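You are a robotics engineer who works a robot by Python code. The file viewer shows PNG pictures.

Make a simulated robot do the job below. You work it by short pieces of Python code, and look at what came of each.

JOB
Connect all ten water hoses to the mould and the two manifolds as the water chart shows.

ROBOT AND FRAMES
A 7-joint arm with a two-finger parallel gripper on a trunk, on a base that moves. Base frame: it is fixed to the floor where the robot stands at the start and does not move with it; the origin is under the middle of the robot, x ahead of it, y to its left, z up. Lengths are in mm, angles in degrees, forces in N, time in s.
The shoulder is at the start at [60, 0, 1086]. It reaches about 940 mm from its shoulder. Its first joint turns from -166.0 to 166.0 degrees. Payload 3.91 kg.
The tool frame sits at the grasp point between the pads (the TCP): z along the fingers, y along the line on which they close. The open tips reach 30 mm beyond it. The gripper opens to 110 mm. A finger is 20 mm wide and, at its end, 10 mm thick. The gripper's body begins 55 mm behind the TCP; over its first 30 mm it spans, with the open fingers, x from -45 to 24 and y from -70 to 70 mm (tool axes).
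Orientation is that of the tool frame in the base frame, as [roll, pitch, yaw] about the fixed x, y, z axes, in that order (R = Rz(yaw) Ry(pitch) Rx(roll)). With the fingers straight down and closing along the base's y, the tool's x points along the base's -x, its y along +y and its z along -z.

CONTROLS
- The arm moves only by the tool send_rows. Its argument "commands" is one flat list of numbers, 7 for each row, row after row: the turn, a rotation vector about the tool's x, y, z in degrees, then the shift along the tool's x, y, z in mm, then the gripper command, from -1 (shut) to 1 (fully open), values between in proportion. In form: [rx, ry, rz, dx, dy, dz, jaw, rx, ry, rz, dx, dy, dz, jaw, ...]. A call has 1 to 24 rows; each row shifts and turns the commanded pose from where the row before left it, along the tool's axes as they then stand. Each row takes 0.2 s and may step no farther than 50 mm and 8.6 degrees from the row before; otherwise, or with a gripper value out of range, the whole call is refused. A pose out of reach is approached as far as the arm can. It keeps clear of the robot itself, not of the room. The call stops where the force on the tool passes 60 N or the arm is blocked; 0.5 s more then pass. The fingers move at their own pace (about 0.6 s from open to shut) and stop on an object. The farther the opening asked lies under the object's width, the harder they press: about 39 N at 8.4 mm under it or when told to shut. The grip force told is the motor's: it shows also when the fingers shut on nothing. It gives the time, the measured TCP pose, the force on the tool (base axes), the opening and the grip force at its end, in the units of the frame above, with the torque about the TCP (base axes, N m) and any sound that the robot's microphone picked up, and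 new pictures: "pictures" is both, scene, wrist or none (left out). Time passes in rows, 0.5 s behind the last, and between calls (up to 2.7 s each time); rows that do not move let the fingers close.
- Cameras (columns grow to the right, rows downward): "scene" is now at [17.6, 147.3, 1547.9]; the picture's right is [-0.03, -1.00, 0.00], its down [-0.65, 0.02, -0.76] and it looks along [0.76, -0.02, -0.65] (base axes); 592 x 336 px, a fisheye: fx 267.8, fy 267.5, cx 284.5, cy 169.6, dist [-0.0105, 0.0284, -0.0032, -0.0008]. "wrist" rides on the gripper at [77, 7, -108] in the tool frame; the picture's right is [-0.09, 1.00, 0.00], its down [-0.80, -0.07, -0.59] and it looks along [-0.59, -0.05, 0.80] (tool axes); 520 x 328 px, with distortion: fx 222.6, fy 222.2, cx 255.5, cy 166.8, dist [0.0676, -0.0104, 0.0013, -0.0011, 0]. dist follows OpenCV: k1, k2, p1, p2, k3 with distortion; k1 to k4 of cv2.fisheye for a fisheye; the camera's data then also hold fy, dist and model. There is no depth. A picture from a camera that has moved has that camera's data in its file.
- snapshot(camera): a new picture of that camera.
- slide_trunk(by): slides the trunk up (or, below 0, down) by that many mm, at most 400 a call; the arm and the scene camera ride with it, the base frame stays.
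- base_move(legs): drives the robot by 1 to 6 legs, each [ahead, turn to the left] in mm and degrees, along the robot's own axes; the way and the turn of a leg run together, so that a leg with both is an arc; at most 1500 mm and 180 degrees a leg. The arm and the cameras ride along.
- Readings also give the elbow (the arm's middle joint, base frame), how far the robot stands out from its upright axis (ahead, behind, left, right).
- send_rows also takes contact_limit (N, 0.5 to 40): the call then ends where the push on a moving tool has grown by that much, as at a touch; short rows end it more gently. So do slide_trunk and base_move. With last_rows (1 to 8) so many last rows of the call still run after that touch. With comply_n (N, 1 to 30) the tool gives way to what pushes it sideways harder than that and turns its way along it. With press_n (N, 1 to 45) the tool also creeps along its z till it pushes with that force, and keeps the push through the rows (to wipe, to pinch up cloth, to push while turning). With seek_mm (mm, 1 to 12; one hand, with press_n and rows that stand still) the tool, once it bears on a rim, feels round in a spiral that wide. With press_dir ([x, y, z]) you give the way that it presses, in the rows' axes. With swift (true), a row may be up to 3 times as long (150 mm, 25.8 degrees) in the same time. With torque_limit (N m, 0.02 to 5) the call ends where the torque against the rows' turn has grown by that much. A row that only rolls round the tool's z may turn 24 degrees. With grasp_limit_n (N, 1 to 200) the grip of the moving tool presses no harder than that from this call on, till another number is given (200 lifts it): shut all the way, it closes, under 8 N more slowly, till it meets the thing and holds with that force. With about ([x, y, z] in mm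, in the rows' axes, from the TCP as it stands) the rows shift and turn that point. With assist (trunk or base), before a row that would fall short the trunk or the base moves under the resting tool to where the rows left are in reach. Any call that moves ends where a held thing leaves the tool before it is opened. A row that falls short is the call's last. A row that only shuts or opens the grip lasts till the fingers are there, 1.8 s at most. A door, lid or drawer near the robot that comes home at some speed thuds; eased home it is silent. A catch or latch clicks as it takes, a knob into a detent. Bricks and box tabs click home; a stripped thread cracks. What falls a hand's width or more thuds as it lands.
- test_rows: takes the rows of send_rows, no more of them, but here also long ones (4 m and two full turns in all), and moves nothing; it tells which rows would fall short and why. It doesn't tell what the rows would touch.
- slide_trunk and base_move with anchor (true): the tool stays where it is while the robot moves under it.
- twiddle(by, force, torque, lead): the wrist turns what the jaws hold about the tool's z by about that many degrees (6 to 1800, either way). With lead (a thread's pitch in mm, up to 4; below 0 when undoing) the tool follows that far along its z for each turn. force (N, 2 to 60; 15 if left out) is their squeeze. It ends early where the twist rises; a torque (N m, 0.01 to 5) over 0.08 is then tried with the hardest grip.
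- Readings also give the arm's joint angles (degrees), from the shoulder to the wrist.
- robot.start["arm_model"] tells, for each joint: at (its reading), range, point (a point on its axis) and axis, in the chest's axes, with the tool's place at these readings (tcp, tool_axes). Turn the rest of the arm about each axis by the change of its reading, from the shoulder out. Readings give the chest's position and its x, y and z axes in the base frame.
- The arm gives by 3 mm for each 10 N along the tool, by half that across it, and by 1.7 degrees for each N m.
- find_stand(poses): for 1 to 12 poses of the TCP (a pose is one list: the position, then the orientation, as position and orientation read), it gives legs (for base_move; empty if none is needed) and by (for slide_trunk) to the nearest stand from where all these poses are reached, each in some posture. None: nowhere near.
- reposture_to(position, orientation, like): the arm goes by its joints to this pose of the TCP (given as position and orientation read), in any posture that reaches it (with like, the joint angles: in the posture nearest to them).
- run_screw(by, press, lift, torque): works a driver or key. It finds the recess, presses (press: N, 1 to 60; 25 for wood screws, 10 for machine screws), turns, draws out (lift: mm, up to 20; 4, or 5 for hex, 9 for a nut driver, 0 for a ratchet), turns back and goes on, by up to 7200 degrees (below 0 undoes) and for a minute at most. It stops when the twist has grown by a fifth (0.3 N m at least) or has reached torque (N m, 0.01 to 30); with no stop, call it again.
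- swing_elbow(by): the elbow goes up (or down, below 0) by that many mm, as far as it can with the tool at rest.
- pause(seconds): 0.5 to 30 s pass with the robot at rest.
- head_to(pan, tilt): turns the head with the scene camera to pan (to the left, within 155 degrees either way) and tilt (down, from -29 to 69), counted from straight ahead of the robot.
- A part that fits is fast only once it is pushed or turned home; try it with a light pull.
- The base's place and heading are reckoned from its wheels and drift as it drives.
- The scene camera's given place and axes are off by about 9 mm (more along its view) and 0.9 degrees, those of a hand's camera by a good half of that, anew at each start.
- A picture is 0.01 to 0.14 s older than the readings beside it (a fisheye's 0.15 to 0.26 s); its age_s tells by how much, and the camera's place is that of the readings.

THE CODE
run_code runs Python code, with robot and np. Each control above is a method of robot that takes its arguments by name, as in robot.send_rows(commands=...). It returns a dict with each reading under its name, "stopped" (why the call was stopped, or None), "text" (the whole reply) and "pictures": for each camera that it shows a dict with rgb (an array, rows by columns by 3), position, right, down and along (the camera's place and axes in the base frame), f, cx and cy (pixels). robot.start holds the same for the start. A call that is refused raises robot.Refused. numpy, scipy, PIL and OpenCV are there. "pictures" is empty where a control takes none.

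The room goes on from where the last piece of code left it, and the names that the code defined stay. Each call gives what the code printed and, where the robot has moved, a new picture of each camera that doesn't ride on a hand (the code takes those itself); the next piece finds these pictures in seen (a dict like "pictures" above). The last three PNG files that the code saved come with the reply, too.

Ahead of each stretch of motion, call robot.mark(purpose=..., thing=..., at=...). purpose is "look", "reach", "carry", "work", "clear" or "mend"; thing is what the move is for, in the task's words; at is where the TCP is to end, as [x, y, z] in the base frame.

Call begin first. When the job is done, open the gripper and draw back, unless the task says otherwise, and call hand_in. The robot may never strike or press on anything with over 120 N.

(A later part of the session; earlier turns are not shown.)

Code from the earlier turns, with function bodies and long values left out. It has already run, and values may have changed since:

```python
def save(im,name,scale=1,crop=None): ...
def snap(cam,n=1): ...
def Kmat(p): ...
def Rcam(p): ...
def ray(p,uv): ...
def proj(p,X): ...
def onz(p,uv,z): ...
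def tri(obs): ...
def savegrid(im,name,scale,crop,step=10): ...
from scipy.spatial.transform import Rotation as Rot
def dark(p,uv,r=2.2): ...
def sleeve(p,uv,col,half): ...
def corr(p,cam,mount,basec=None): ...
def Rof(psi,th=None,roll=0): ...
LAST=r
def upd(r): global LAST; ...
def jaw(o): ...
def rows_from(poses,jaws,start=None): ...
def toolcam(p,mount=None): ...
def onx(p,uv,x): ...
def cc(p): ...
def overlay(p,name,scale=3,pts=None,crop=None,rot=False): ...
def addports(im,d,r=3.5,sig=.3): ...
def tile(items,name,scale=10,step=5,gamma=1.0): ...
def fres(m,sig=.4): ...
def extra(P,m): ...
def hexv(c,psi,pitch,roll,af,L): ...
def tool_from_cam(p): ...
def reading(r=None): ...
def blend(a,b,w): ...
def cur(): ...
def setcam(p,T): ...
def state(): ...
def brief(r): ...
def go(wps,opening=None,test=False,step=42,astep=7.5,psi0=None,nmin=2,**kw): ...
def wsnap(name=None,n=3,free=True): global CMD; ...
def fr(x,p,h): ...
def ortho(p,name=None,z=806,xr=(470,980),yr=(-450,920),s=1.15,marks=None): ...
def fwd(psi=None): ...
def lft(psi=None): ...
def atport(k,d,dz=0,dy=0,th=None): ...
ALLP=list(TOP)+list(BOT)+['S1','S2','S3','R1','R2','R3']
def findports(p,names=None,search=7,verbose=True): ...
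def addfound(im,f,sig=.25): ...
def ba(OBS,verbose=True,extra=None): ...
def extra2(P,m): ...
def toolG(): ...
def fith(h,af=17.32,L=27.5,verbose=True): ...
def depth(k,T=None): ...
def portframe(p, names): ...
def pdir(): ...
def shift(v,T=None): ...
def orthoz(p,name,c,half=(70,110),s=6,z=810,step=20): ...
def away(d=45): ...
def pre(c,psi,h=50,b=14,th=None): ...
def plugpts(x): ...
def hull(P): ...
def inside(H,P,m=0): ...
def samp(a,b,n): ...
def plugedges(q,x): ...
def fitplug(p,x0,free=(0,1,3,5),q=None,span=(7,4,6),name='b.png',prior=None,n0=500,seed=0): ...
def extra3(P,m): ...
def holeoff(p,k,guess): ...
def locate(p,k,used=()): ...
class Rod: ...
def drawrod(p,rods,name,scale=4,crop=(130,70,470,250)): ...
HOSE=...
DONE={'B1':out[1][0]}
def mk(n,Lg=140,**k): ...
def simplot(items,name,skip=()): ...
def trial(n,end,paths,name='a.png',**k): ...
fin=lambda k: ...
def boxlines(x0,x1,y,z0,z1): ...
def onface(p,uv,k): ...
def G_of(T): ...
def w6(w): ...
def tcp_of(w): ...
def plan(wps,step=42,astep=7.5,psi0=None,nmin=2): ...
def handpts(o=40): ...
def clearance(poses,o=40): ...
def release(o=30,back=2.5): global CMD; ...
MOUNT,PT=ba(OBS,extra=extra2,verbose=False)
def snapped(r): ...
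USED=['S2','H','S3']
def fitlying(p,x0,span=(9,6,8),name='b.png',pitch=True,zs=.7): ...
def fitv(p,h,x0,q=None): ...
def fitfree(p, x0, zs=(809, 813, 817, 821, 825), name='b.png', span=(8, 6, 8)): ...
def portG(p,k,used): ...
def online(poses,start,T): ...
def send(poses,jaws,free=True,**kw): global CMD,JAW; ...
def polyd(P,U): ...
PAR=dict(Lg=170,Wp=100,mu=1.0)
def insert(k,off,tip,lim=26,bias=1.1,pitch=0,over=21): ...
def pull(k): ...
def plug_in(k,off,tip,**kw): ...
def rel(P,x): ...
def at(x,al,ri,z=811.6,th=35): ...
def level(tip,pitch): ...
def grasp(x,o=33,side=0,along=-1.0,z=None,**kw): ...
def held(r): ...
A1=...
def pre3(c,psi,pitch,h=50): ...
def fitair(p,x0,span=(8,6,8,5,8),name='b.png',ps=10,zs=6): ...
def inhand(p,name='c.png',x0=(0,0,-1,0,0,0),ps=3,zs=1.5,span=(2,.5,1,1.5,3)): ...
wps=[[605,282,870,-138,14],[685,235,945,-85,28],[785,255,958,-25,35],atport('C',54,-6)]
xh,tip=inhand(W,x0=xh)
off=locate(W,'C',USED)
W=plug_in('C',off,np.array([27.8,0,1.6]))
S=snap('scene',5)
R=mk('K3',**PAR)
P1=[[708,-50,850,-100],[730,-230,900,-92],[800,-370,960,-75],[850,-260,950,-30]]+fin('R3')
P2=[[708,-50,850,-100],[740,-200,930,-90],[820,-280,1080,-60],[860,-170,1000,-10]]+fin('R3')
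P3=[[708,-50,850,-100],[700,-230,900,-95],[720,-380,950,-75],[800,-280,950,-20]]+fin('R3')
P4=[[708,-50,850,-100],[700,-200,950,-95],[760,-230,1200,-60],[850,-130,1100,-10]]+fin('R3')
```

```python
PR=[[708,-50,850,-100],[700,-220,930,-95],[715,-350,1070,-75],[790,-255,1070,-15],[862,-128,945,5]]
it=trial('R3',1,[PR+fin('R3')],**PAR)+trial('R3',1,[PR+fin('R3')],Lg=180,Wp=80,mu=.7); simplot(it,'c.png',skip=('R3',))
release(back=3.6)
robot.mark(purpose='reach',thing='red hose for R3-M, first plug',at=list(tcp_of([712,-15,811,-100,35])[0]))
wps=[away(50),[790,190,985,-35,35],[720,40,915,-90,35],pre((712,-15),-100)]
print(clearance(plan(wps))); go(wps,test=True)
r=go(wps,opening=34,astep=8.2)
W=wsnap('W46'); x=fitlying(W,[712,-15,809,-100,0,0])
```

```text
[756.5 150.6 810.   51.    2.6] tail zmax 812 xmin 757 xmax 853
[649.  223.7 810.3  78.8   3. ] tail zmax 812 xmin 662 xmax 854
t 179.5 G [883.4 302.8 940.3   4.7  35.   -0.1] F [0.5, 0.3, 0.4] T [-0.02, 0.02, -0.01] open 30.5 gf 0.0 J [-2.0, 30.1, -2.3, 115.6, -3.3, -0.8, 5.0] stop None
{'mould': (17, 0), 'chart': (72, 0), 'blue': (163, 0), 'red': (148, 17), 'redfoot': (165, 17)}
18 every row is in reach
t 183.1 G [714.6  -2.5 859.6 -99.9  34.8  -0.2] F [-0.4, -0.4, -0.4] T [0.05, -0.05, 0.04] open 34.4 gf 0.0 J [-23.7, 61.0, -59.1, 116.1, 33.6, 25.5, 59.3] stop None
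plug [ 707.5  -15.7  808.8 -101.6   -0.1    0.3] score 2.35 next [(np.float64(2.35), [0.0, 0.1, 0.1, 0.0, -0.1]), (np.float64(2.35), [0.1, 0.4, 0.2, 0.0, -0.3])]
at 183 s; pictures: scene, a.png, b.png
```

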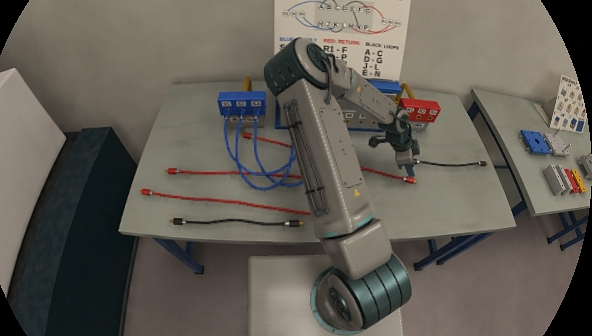

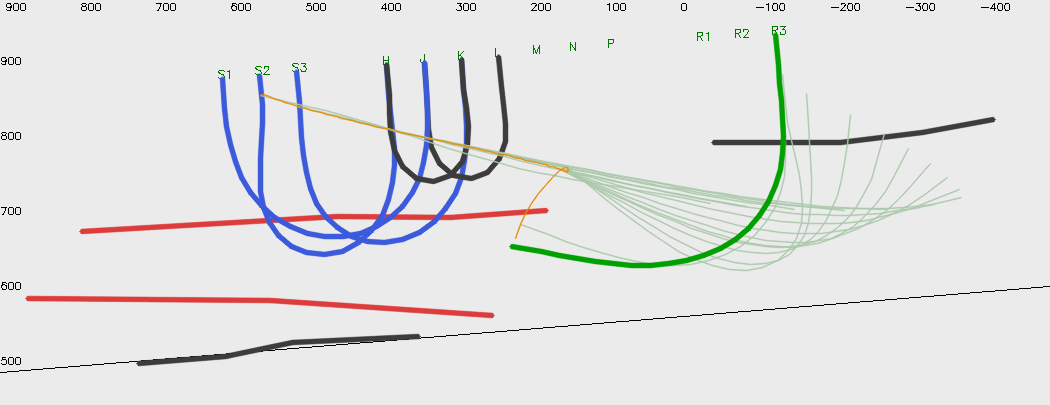

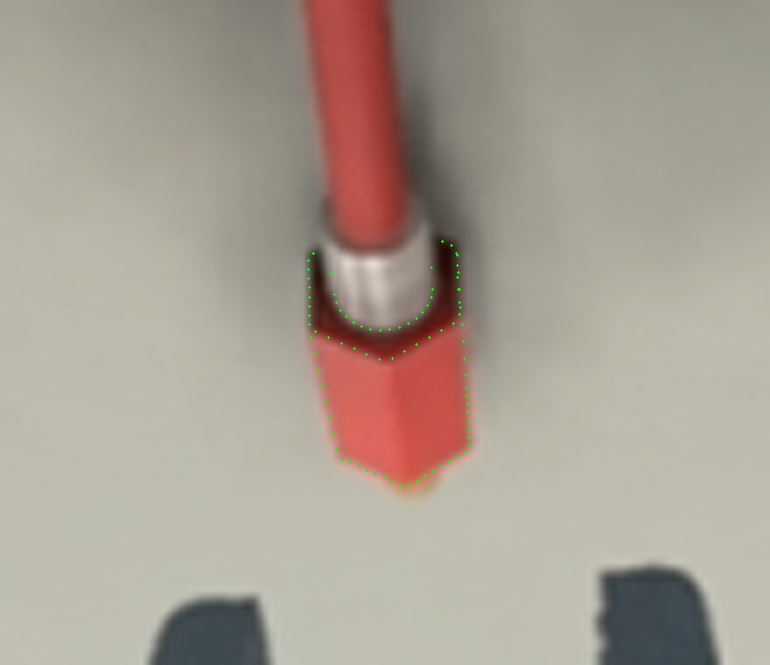

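```python
r=grasp(x)
W=wsnap('W47',free=False); xh,tip=inhand(W,'c.png',x0=(0,0,-1.5,0,0,0),zs=2)
HOSE['R3']=[(850,574),(815,410),(765,280),(735,120),(705,-29)]
PR=[[710,-50,850,-100],[770,-200,920,-88],[835,-340,1040,-70],[855,-250,1040,-25],[868,-130,945,0]]
it=[]
for par in (PAR,dict(Lg=180,Wp=80,mu=.7),dict(Lg=175,Wp=90,mu=.85)): it+=trial('R3',1,[PR+fin('R3')],**par)
simplot(it,'a.png',skip=('R3',))
wps=PR+[atport('R3',54,-4)]; print(clearance(plan(wps),20)); go(wps,test=True)
```

```text
t 184.8 G [ 708.5  -14.2  810.2 -101.6   34.9   -0.2] F [0.6, 0.9, 0.0] T [0.01, 0.0, 0.0] open 19.3 gf 38.8 J [-19.3, 65.6, -53.9, 114.4, 36.6, 21.7, 60.4] stop None
   > mean force: [0.0, 0.23, 0.11]
plug [ 0.  -0.1 -1.3 -0.6 -1.2 59.4] score 2.12 next [(np.float64(2.12), [-0.2, 0.3, 0.1, 1.0, 0.3]), (np.float64(2.12), [-0.2, 0.4, 0.1, 1.0, 0.2])]
   tip in hand [27.5 -0.4 -1.9]
[802.9 179.  810.   51.3   2.5] tail zmax 812 xmin 795 xmax 853
[741.2 229.1 810.2  61.7   3. ] tail zmax 812 xmin 757 xmax 854
[800.  179.8 810.1  43.1   2.8] tail zmax 812 xmin 792 xmax 853
{'mould': (132, 22), 'chart': (150, 22), 'blue': (368, 0), 'red': (43, 22), 'redfoot': (53, 22)}
23 every row is in reach
at 185 s; pictures: scene, c.png
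```

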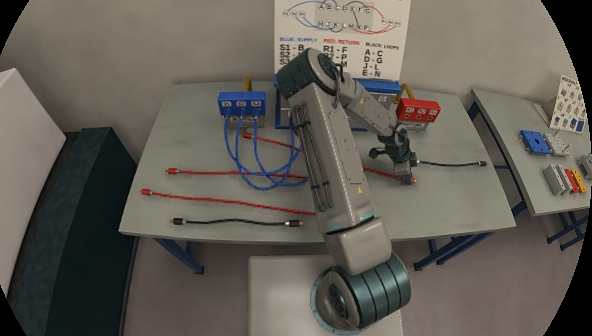

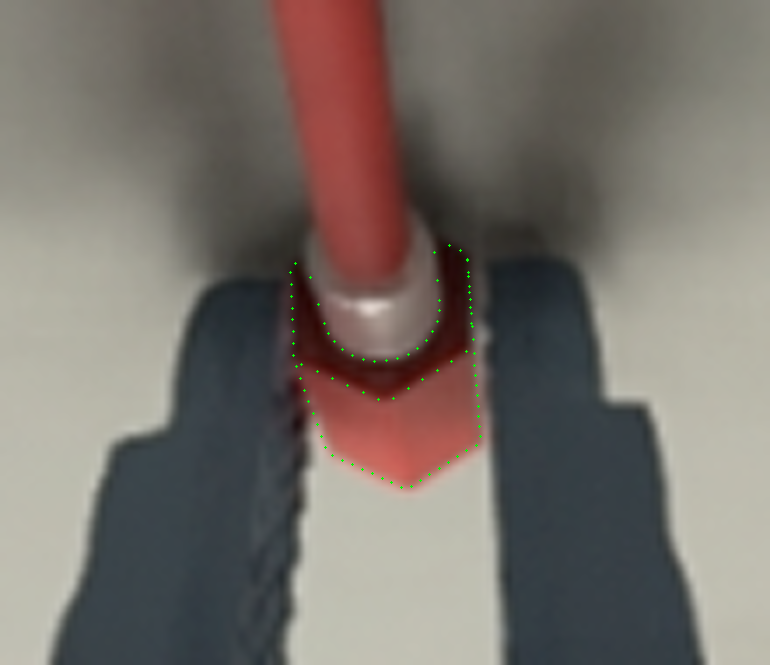

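```python
wps[2]=[830,-355,1045,-70]
robot.mark(purpose='carry',thing='red hose to R3',at=list(tcp_of(atport('R3',14))[0]))
r=go(wps,astep=8.2,step=43)
W=wsnap('W48'); xh,tip=inhand(W,x0=xh); off=locate(W,'R3',USED)
S=snap('scene',4); ortho(S,'a.png'); overlay(W,'b.png',2,pts={k:PT[k] for k in ALLP})
```

```text
t 189.8 G [ 880.6 -118.   894.2    4.6   35.    -0.1] F [0.8, 0.2, 0.3] T [0.0, 0.01, 0.02] open 19.3 gf 39.1 J [55.8, 49.6, 14.9, 87.6, 36.9, 23.1, -78.8] stop None
plug [-0.  -0.1 -1.1 -0.7  0.3 59.8] score 1.67 next [(np.float64(1.67), [0.1, 0.0, -0.1, 0.4, 0.4]), (np.float64(1.67), [-0.1, 0.0, 0.0, 0.4, 0.3])]
   tip in hand [27.5 -0.4 -0.9]
others ['P'] shift f,l,u [ 0.4 -0.3  0.2] pred [-0.3  0.3] direct [0.6 0.4] contrast 30
   port offset f,l,u [0.9 0.5 0.1]
at 190 s; pictures: scene, c.png, a.png, b.png
```

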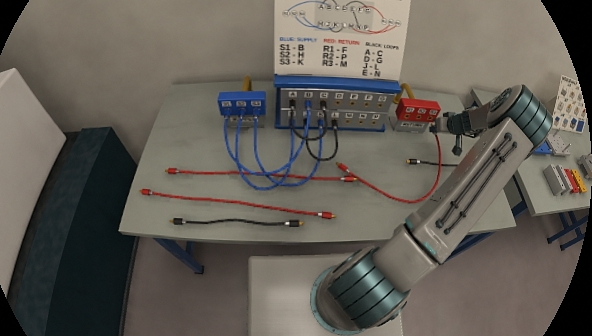

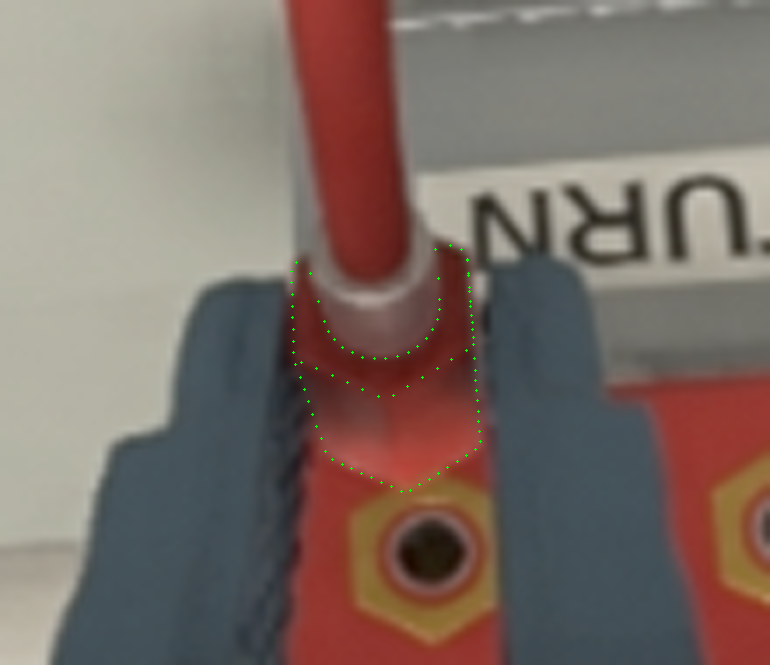

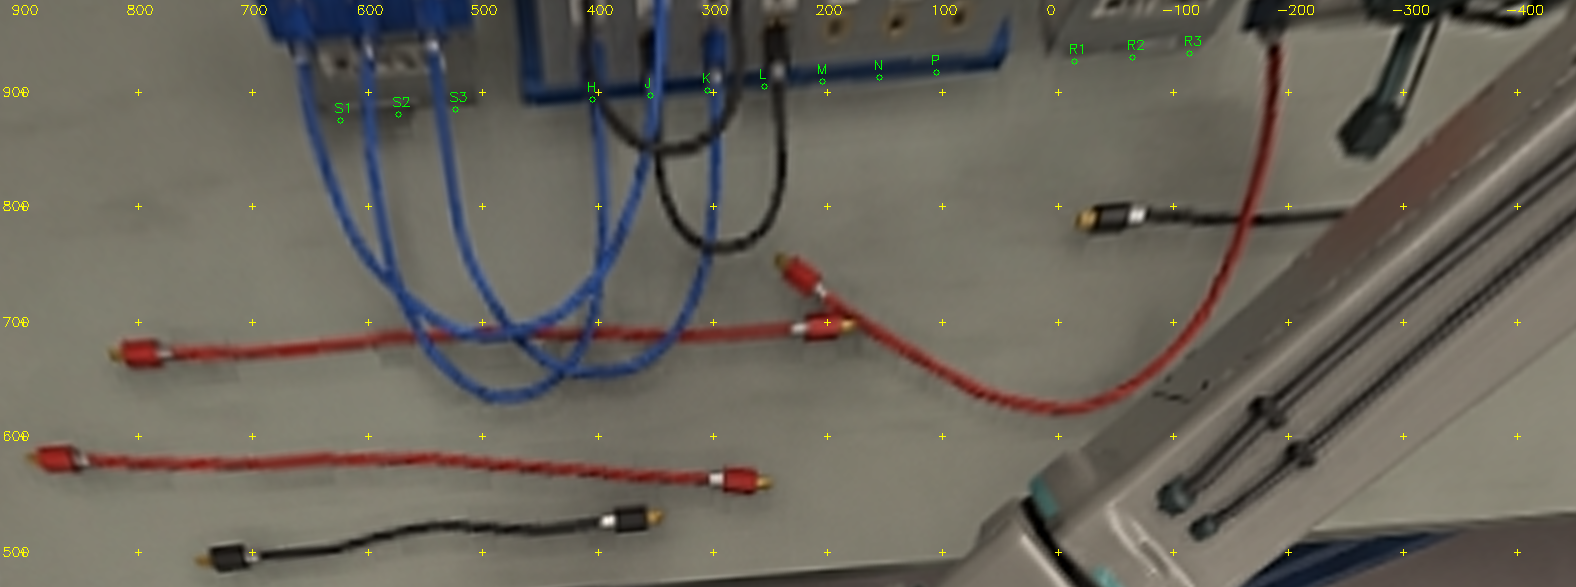

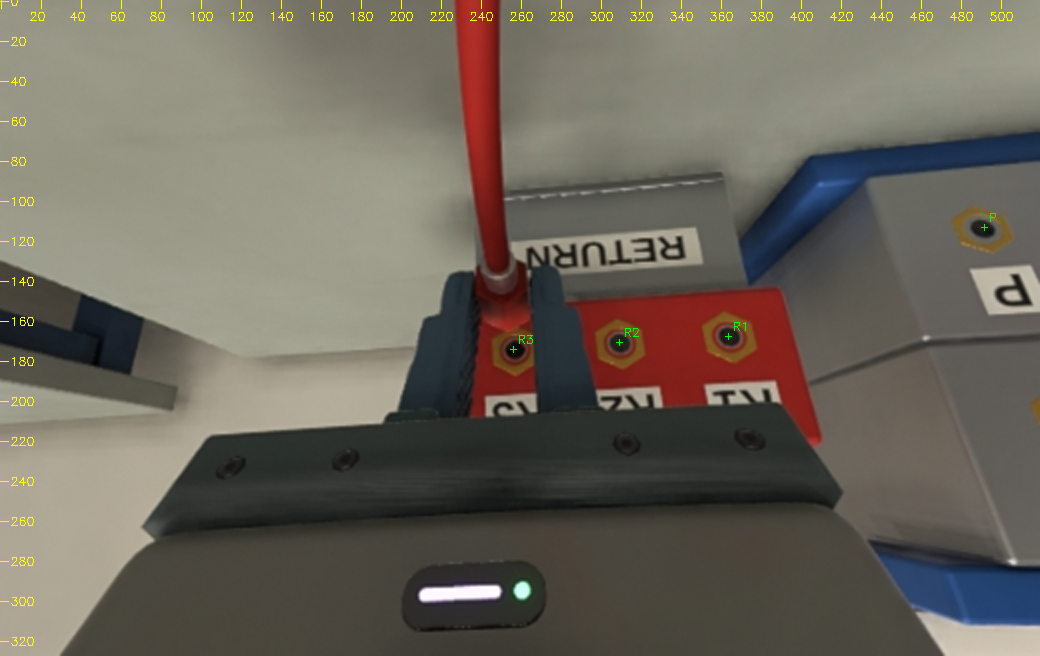

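```python
PAR=dict(Lg=180,Wp=80,mu=.7)
W=plug_in('R3',off,np.array([27.5,0,-1.2]))
S=snap('scene',5); ortho(S,'a.png'); orthoz(S,'c.png',(740,210),half=(70,110),s=4,z=810);
```

```text
t 193.2 G [ 917.4 -116.2  900.8    4.9   34.3    0.2] F [-21.1, 4.8, 2.2] T [0.07, 0.28, 0.11] open 19.3 gf 38.7 J [49.2, 52.6, 9.7, 78.7, 34.2, 28.1, -71.2] stop None
   > heard: snap
   off by [-10.1  -1.9  -0.6]
aim dy,dz 0.3 2.4 now [16.1 -0.6  1.7] in by 10.5 (home is about 11.5)
t 194.0 G [ 917.9 -114.6  901.2    4.8   35.5   -0.1] F [8.9, -0.2, -0.1] T [-0.03, -0.17, -0.04] open 19.3 gf 39.0 J [51.2, 51.9, 12.0, 80.8, 35.3, 25.7, -73.6] stop None
   > mean force: [8.14, -0.24, -0.39]
   off by [ 4.6  1.  -0.5]
pull: depth 16.1 -> [15.5  1.   2.1]
at 194 s; pictures: scene, b.png, a.png, c.png
```

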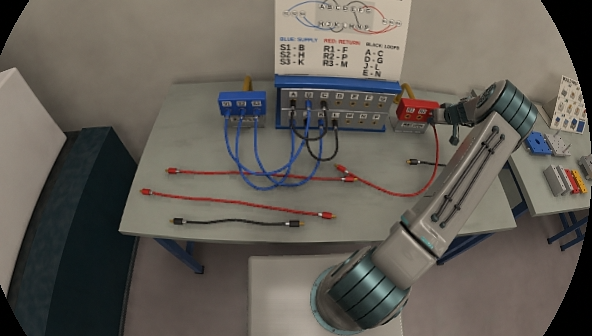

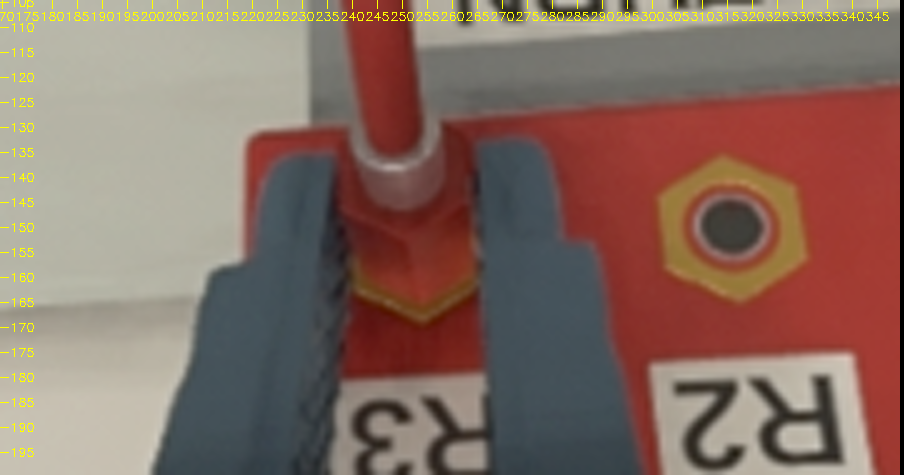

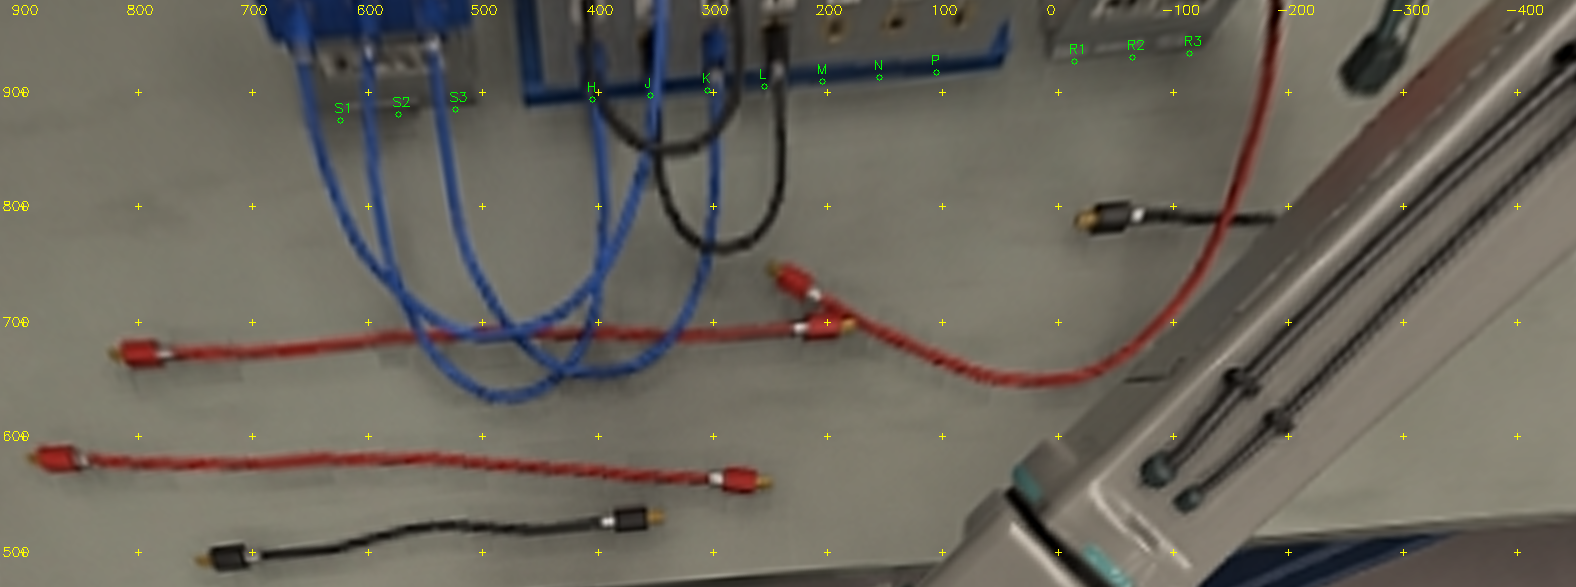

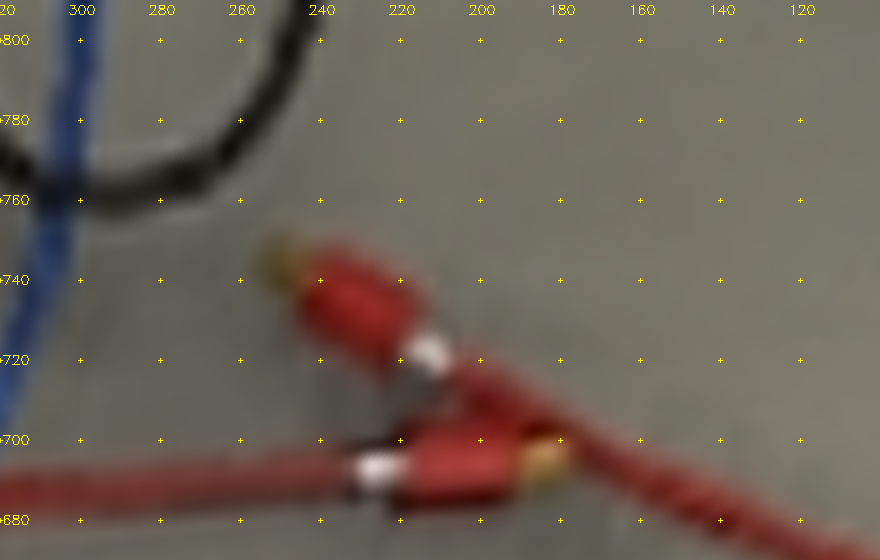

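```python
release(back=3.9)
robot.mark(purpose='reach',thing='red hose R3-M, second plug',at=list(tcp_of([733,230,811,58,35])[0]))
wps=[away(50),[820,0,965,18,35],[735,165,915,50,35],pre((733,230),58)]
print(clearance(plan(wps))); go(wps,test=True)
r=go(wps,opening=29,astep=8.2)
W=wsnap('W49'); x=fitlying(W,[733,230,810,58,0,0]); overlay(W,'a.png',2,pts={})
xr=fitplug(W,[694,205,809,-87,0,0],name='c.png')
```

```text
t 195.0 G [ 917.4 -116.9  901.5    4.7   35.    -0.1] F [0.7, -0.1, 0.4] T [-0.01, -0.03, 0.03] open 30.4 gf 0.1 J [50.5, 52.0, 11.2, 80.1, 34.8, 26.5, -72.7] stop None
{'mould': (99, 4), 'chart': (131, 0), 'blue': (311, 12), 'red': (15, 0), 'redfoot': (49, 0)}
13 every row is in reach
t 198.0 G [728.3 219.4 860.7  57.8  35.3   0.1] F [1.0, -0.3, -0.4] T [-0.01, -0.02, -0.01] open 29.2 gf 0.1 J [62.4, 44.0, 41.3, 129.5, 37.9, 12.4, -119.8] stop None
plug [731.9 228.9 810.2  58.9   0.5  28.5] score 1.99 next [(np.float64(1.99), [0.0, 0.0, -0.0, 0.0, -0.0]), (np.float64(1.99), [-0.0, -0.0, 0.0, 0.0, -0.0])]
plug [694.9 205.3 809.  -86.2   0.    1. ] score 1.31 next [(np.float64(1.31), [0.0, -0.0, 0.0, 0.0, 0.0]), (np.float64(1.31), [-0.0, -0.1, 0.0, -0.1, 0.0])]
at 198 s; pictures: scene, b.png, a.png, c.png
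```

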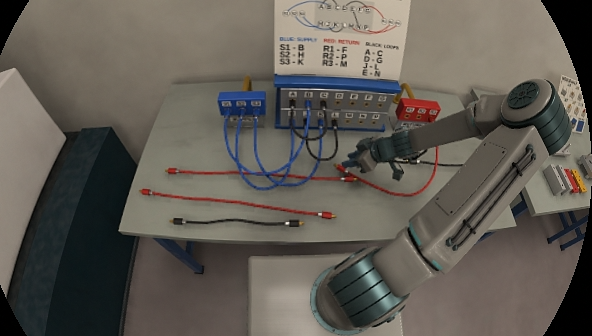

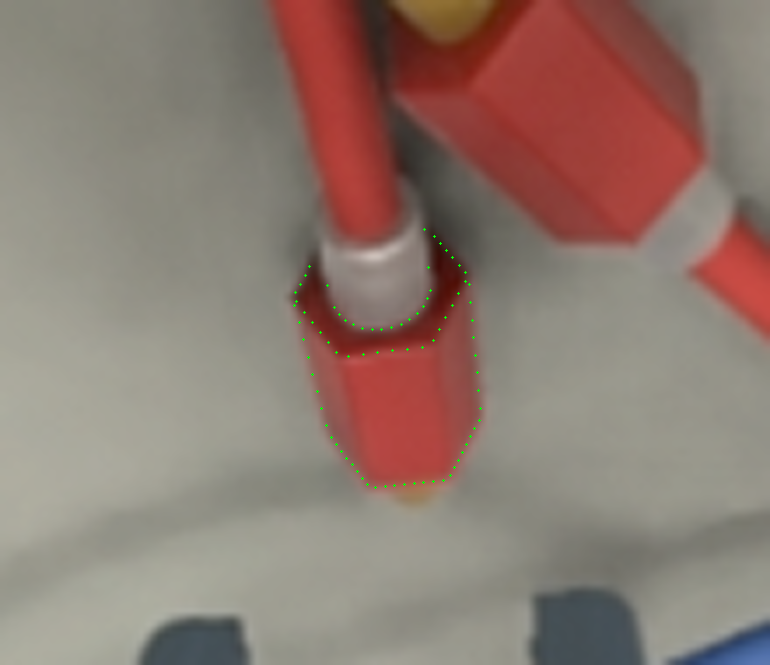

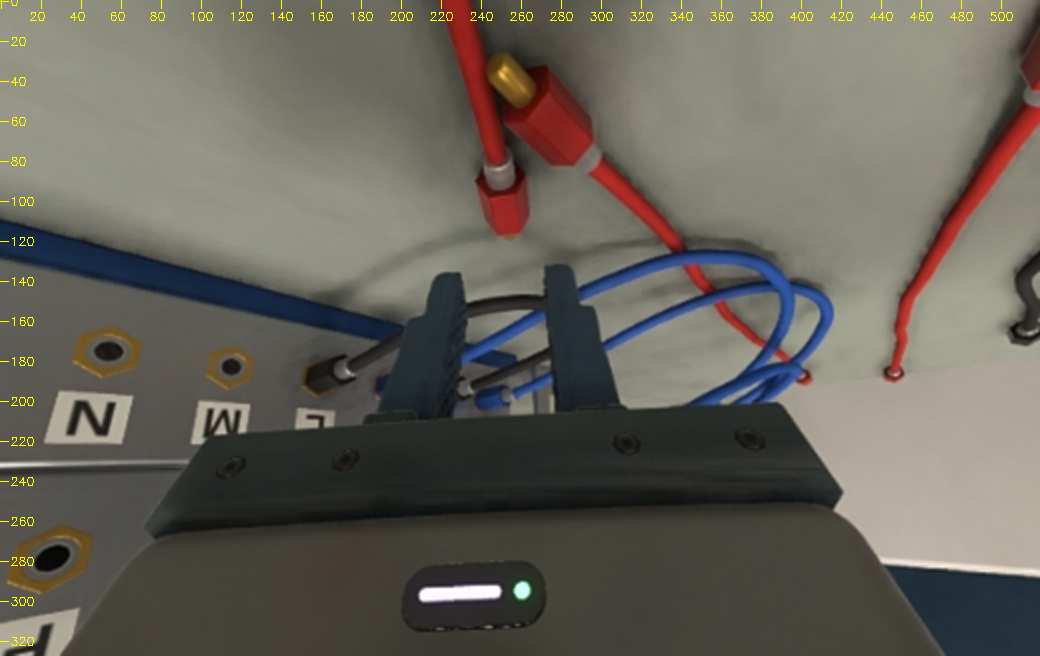

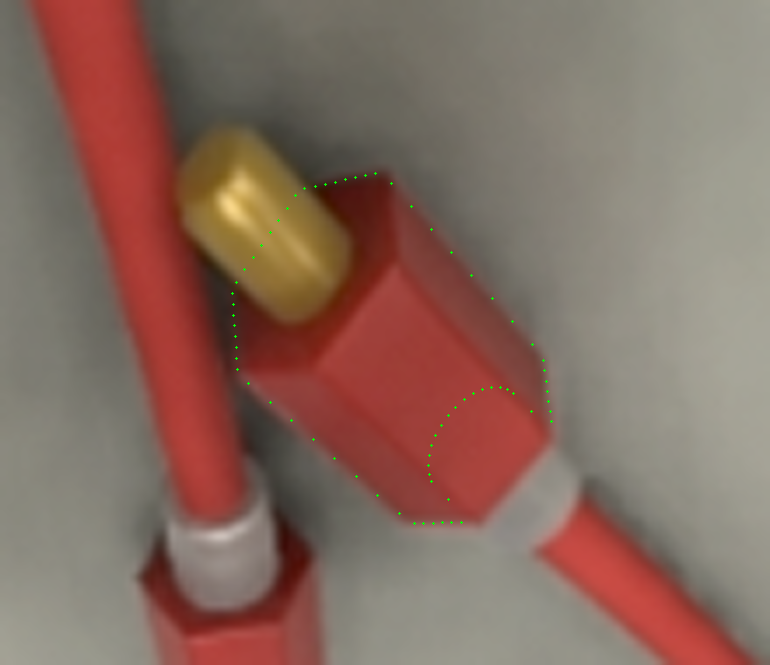

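```python
r=grasp(x,o=27,along=0,z=811.4)
W=wsnap('W50',free=False); xh,tip=inhand(W,'a.png',x0=(0,0,-1.5,0,0,0),zs=2)
if held(r):
    wps=[[735,215,850,54],[790,195,868,22],[838,197,856,7],atport('M',55,-4)]
    print(clearance(plan(wps),20))
    robot.mark(purpose='carry',thing='red hose to M',at=list(tcp_of(atport('M',14))[0]))
    r=go(wps,astep=8.2,step=35)
    W=wsnap('W51'); xh,tip=inhand(W,x0=xh); off=locate(W,'M',USED); overlay(W,'b.png',2,pts={k:PT[k] for k in ALLP})
```

```text
t 199.7 G [731.6 229.1 811.2  59.1  35.2   0.1] F [-0.5, -0.5, -0.5] T [0.0, 0.0, -0.01] open 16.8 gf 39.5 J [60.8, 53.3, 40.5, 127.4, 35.2, 6.5, -122.2] stop None
   > mean force: [-0.1, 0.2, -0.13]
plug [ 0.   0.1 -0.7 -0.1 -0.1 28.9] score 1.79 next [(np.float64(1.79), [-0.0, 0.0, -0.0, -0.0, -0.0]), (np.float64(1.79), [0.0, -0.0, 0.0, -0.0, -0.0])]
   tip in hand [27.5  0.  -0.8]
{'mould': (45, 9), 'chart': (123, 9), 'blue': (249, 9), 'red': (155, 9), 'redfoot': (184, 9)}
t 202.0 G [853.9 200.5 849.7   4.9  34.7   0.1] F [1.2, -1.1, 0.2] T [-0.01, 0.02, 0.06] open 16.7 gf 38.7 J [58.6, 59.4, 57.1, 121.0, 55.8, -34.0, -93.1] stop None
plug [ 0.7 -0.2 -1.1 -0.2  0.1 29.5] score 1.49 next [(np.float64(1.49), [-0.2, 0.0, 0.1, 0.1, 0.0]), (np.float64(1.49), [-0.3, 0.0, 0.1, 0.1, -0.0])]
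   tip in hand [28.2 -0.3 -1. ]
others ['P'] shift f,l,u [0.4 0.7 0.2] pred [0.7 0.4] direct [0.3 0.3] contrast 30
   port offset f,l,u [0.8 0.3 0. ]
at 202 s; pictures: scene, a.png, c.png, b.png
```

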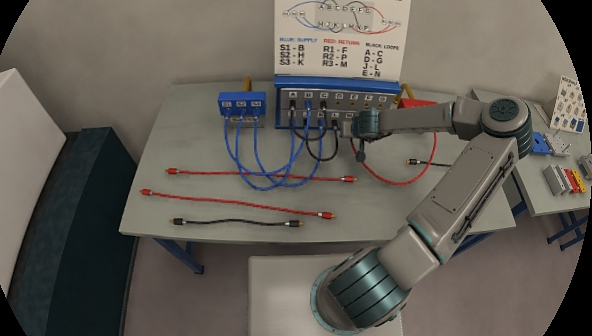

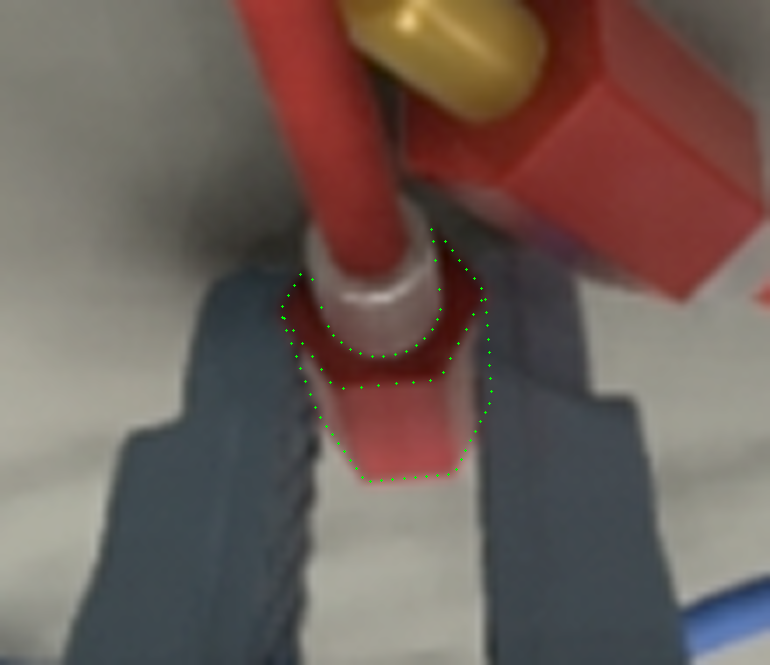

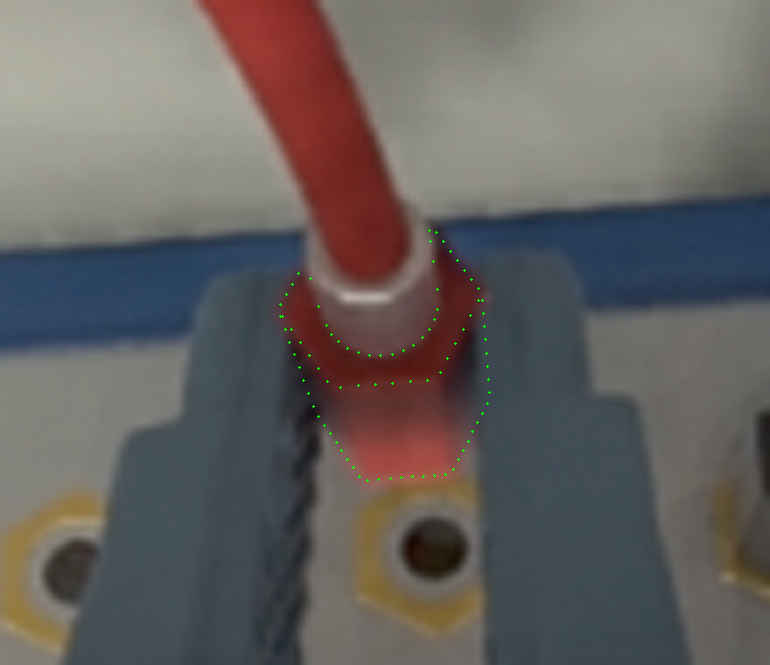

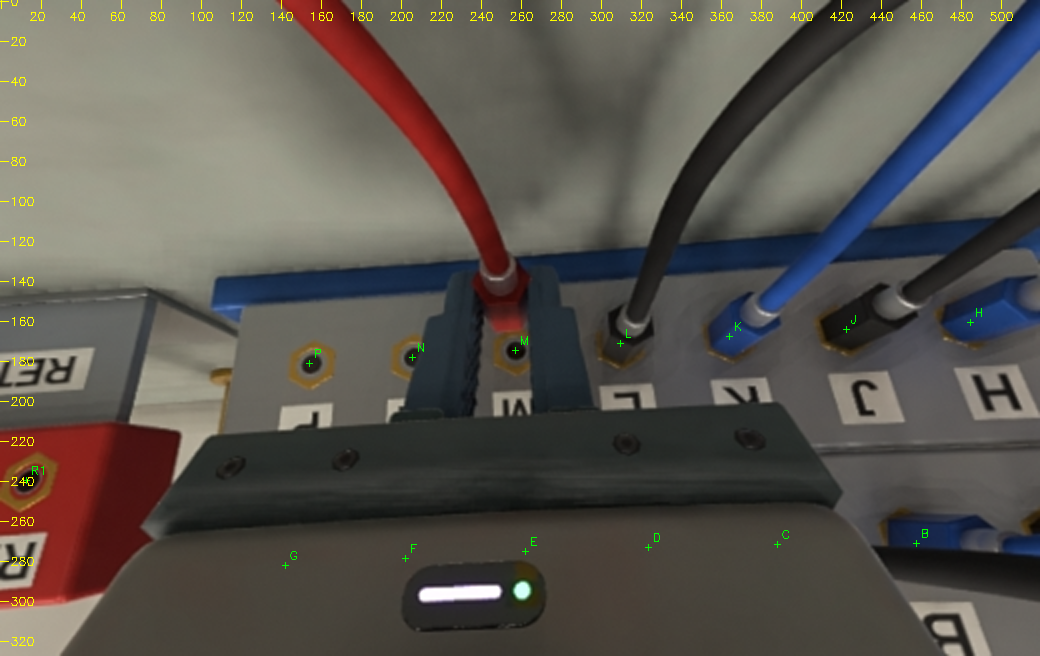

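```python
print(LAST['elbow'])
W=plug_in('M',off,np.array([27.9,0,-.9]))
S=snap('scene',5); ortho(S,'a.png');
```

```text
[535.0, -5.0, 1266.7]
t 204.8 G [894.  203.5 854.5   4.4  34.3   0.2] F [-17.5, -1.8, -1.6] T [-0.05, 0.37, -0.01] open 16.7 gf 38.7 J [53.2, 59.2, 54.6, 112.9, 64.2, -31.3, -99.3] stop None
   > heard: snap
   off by [-8.5 -1.1 -1.8]
aim dy,dz 0.1 2.0 now [14.9 -0.3  0.1] in by 12.2 (home is about 11.5)
t 205.9 G [893.6 204.1 855.9   4.4  35.4   0. ] F [10.9, -0.3, -2.8] T [0.02, -0.14, -0.02] open 16.7 gf 39.5 J [54.1, 59.4, 55.1, 114.1, 60.7, -31.7, -96.6] stop None
   > mean force: [10.74, -0.22, -2.94]
   off by [ 3.8  0.6 -0.7]
pull: depth 14.9 -> [15.3  0.3  1.5]
at 206 s; pictures: scene, b.png, a.png
```

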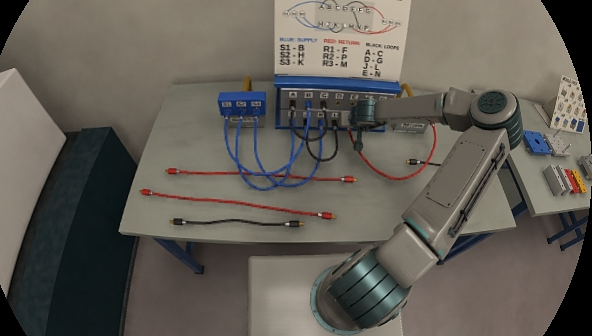

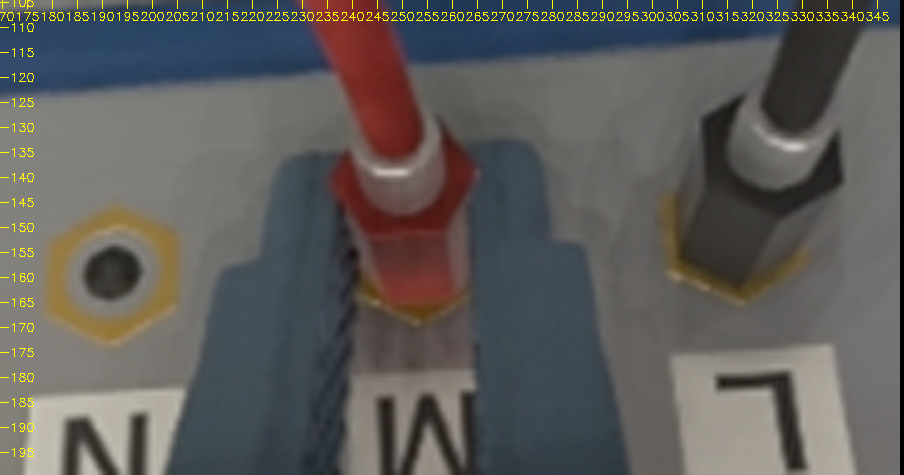

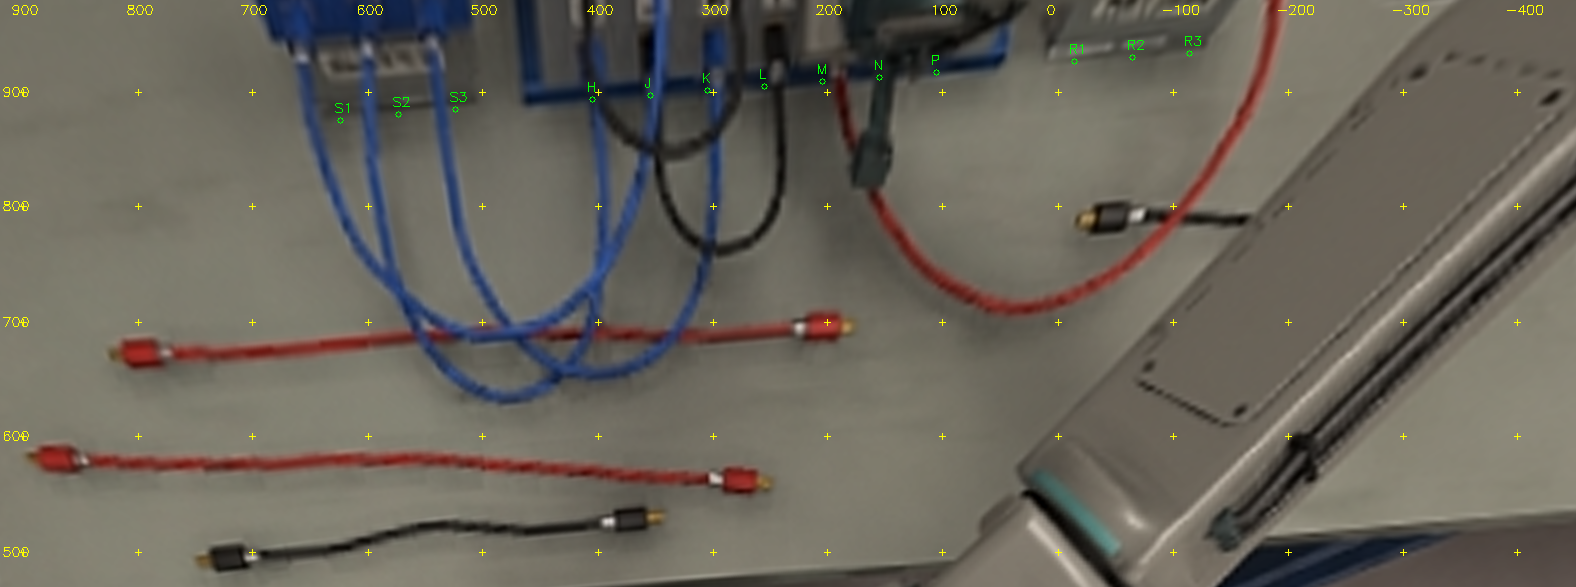

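```python
R=mk('R3',**PAR); R.run(1,PR+fin('R3')); R.run(0,[[735,215,850,54],[790,195,868,22]]+fin('M')); DONE['R3']=R.x.copy(); HOSE.pop('R3')
HOSE['R2']=[(672,812),(690,470),(687,320),(696,191)]
Pa=[[560,240,850,-92],[620,0,940,-80],[760,-200,1020,-55],[855,-100,960,-5]]+fin('R2')
Pb=[[560,240,850,-92],[640,-50,940,-80],[780,-280,1060,-60],[860,-120,980,-15]]+fin('R2')
Pc=[[696,170,850,-88],[690,-100,900,-88],[760,-320,1000,-65],[855,-130,970,-15]]+fin('R2')
Pd=[[696,170,850,-88],[700,-100,900,-88],[800,-340,1080,-65],[865,-130,1000,-15]]+fin('R2')
it=trial('R1',1,[Pa,Pb],**PAR)+trial('R2',1,[Pc,Pd],**PAR); simplot(it,'a.png',skip=())
```

```text
[590.  304.7 810.3  93.5   3.3] tail zmax 812 xmin 576 xmax 600
[533.7 257.8 810.3 101.7   3.2] tail zmax 812 xmin 534 xmax 623
[607.9 277.3 810.3  86.4   3.1] tail zmax 812 xmin 615 xmax 697
[550.7 256.  810.3  97.5   3.2] tail zmax 812 xmin 553 xmax 712
at 206 s; pictures: none, as the robot has not moved
```

View /workdir/runs/start0/a.png

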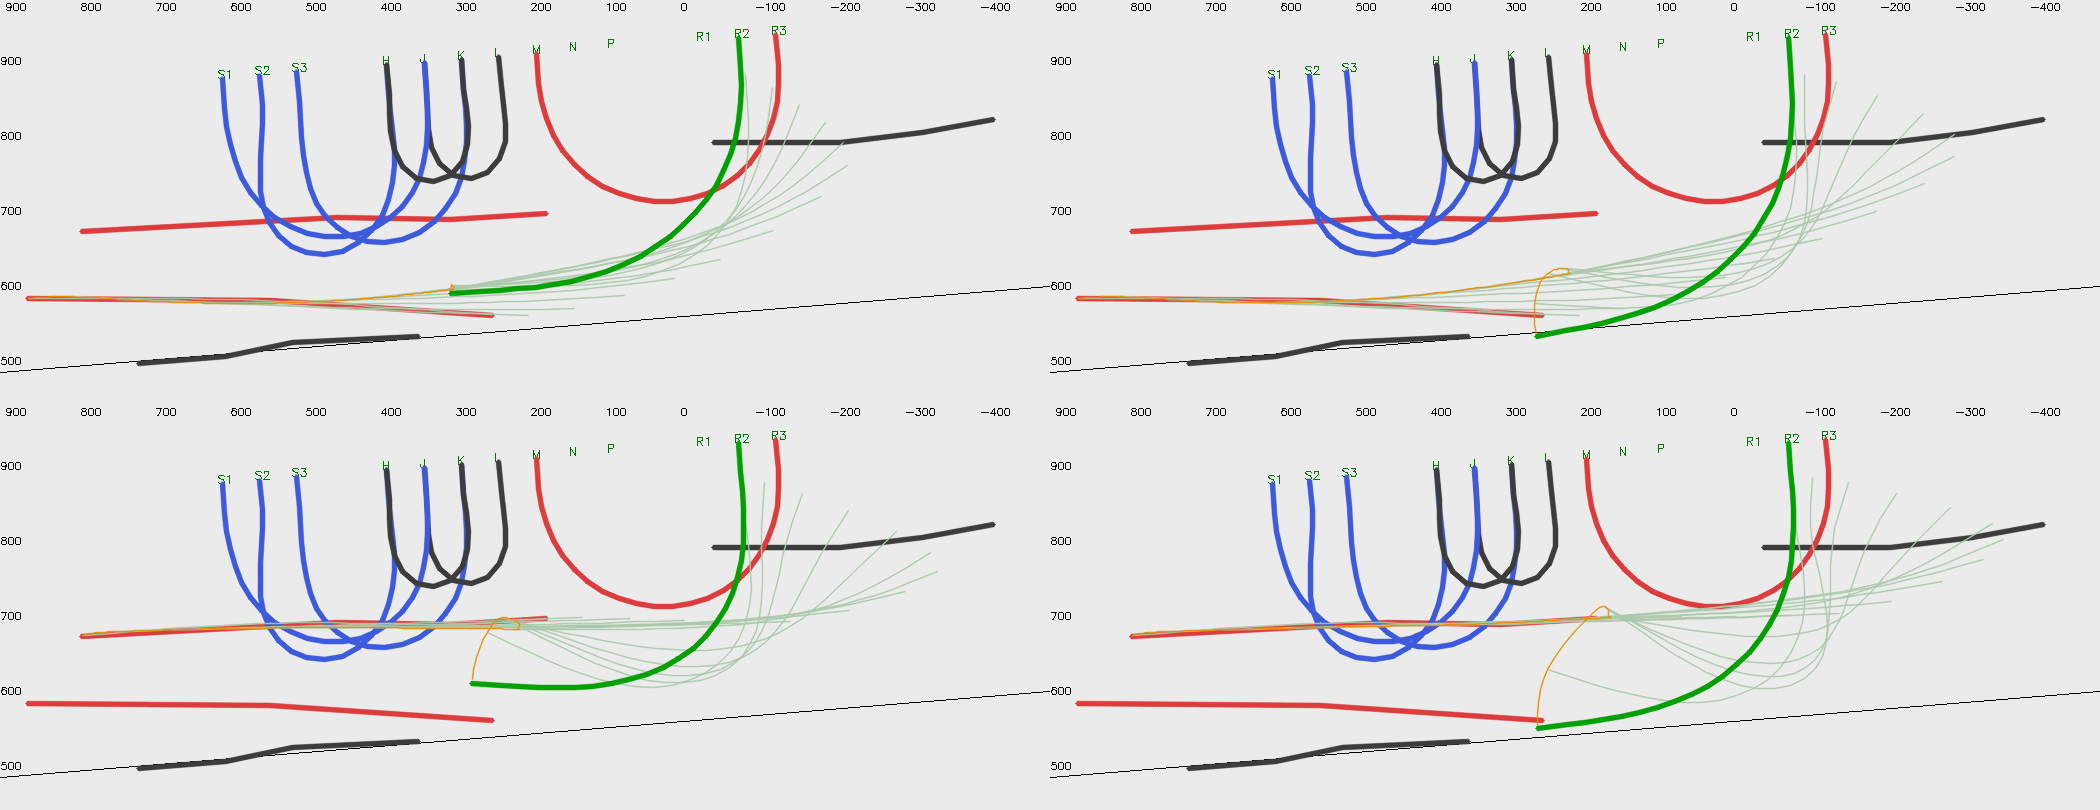

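```python
release(back=3.9)
robot.mark(purpose='reach',thing='red hose for R2-P, first plug',at=list(tcp_of([560,277,811,-94,35])[0]))
wps=[away(55),[760,215,940,-25,35],[600,275,915,-82,35],pre((560,277),-94)]
print(clearance(plan(wps))); go(wps,test=True)
r=go(wps,opening=33,astep=8.2)
W=wsnap('W52'); x=fitlying(W,[560,277,809,-94,0,0]); print(LAST['elbow'])
```

```text
t 206.7 G [892.4 204.1 856.9   4.5  34.9   0.1] F [0.3, -0.3, -0.1] T [0.04, -0.04, 0.02] open 30.1 gf 0.1 J [54.3, 59.5, 55.7, 114.0, 62.4, -32.2, -98.3] stop None
{'mould': (16, 0), 'chart': (85, 0), 'blue': (243, 0), 'red': (146, 0), 'redfoot': (178, 0)}
17 every row is in reach
t 210.3 G [558.5 291.2 859.  -94.   35.4   0.3] F [-0.1, 0.4, -0.2] T [-0.01, 0.02, -0.04] open 32.7 gf 0.0 J [22.4, 52.8, 57.8, 140.0, 109.3, -76.0, 16.9] stop None
plug [562.  276.9 809.  -95.   -0.9   2. ] score 2.31 next [(np.float64(2.3), [0.0, 0.1, 0.1, -0.1, -0.1]), (np.float64(2.3), [0.0, 0.0, 0.0, -0.1, 0.0])]
[614.4, 184.4, 1301.8]
at 210 s; pictures: scene, b.png
```

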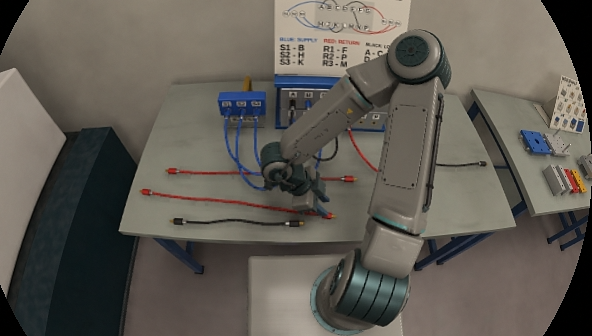

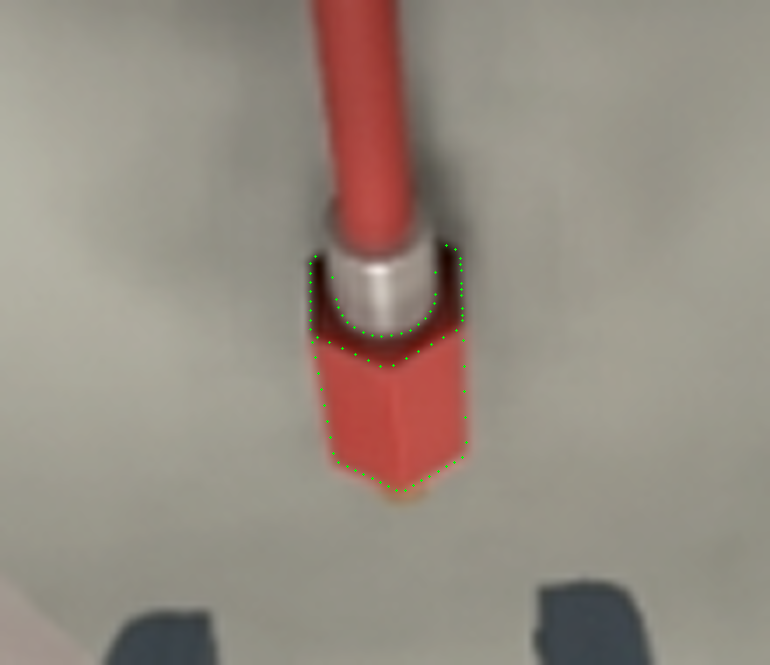

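```python
r=grasp(x)
W=wsnap('W53',free=False); xh,tip=inhand(W,'a.png',x0=(0,0,-1.5,0,0,0),zs=2)
if held(r):
    wps=[[564,240,850,-93],[625,0,945,-80],[760,-180,1015,-55],[850,-95,965,-8],atport('R2',54,-4)]
    print(clearance(plan(wps),20)); go(wps,test=True)
    robot.mark(purpose='carry',thing='red hose to R2',at=list(tcp_of(atport('R2',14))[0]))
    r=go(wps,astep=8.2,step=44)
    W=wsnap('W54'); xh,tip=inhand(W,x0=xh); off=locate(W,'R2',USED); S=snap('scene',4); ortho(S,'b.png')
```

```text
t 212.0 G [561.7 278.9 812.2 -95.   34.8  -0.2] F [-0.2, -0.1, 0.2] T [-0.02, 0.0, 0.01] open 19.4 gf 39.0 J [21.0, 59.1, 50.7, 138.7, 101.6, -73.6, 20.3] stop None
   > mean force: [-0.04, -0.11, -0.04]
plug [-0.2 -0.2 -1.6 -0.9 -0.7  0.3] score 2.04 next [(np.float64(2.04), [-0.3, 0.1, 0.1, 0.1, -0.1]), (np.float64(2.04), [-0.5, 0.1, 0.2, 0.1, -0.1])]
   tip in hand [27.3 -0.6 -1.9]
{'mould': (95, 23), 'chart': (119, 23), 'blue': (287, 0), 'red': (42, 23), 'redfoot': (52, 23)}
24 would fall short: row 4, 5 (row 4: joint 4 at its end (1 is at the shoulder); short by 32.0 mm and 1.0 degrees; another posture of the arm reaches the last pose; with assist the robot looks for a place from which the rows are in reach)
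t 213.3 G [572.6 189.8 875.5 -90.6  34.8  -0. ] F [-0.3, -0.7, 0.0] T [0.01, 0.01, 0.02] open 19.4 gf 39.1 J [40.6, 44.3, 56.5, 146.8, 99.8, -70.7, 3.2] stop None
   > out of reach, approached as far as the arm can: row 4 (row 4: joint 4 at its end (1 is at the shoulder); short by 41.0 mm and 2.0 degrees)
   off by [-289.   274.1  -19.7]
plug [ 0.4 -0.1 -1.9 -0.7 -0.7 59.6] score 2.15 next [(np.float64(2.15), [-0.5, -0.0, 0.2, -0.1, -0.0]), (np.float64(2.15), [-0.6, -0.0, 0.3, -0.1, -0.0])]
   tip in hand [27.9 -0.4 -2.2]
others [] shift f,l,u [0. 0. 0.] pred [0. 0.] direct [-2.4 -1.5] contrast 15
   port offset f,l,u [0. 0. 0.]
at 213 s; pictures: scene, a.png, c.png, b.png
```

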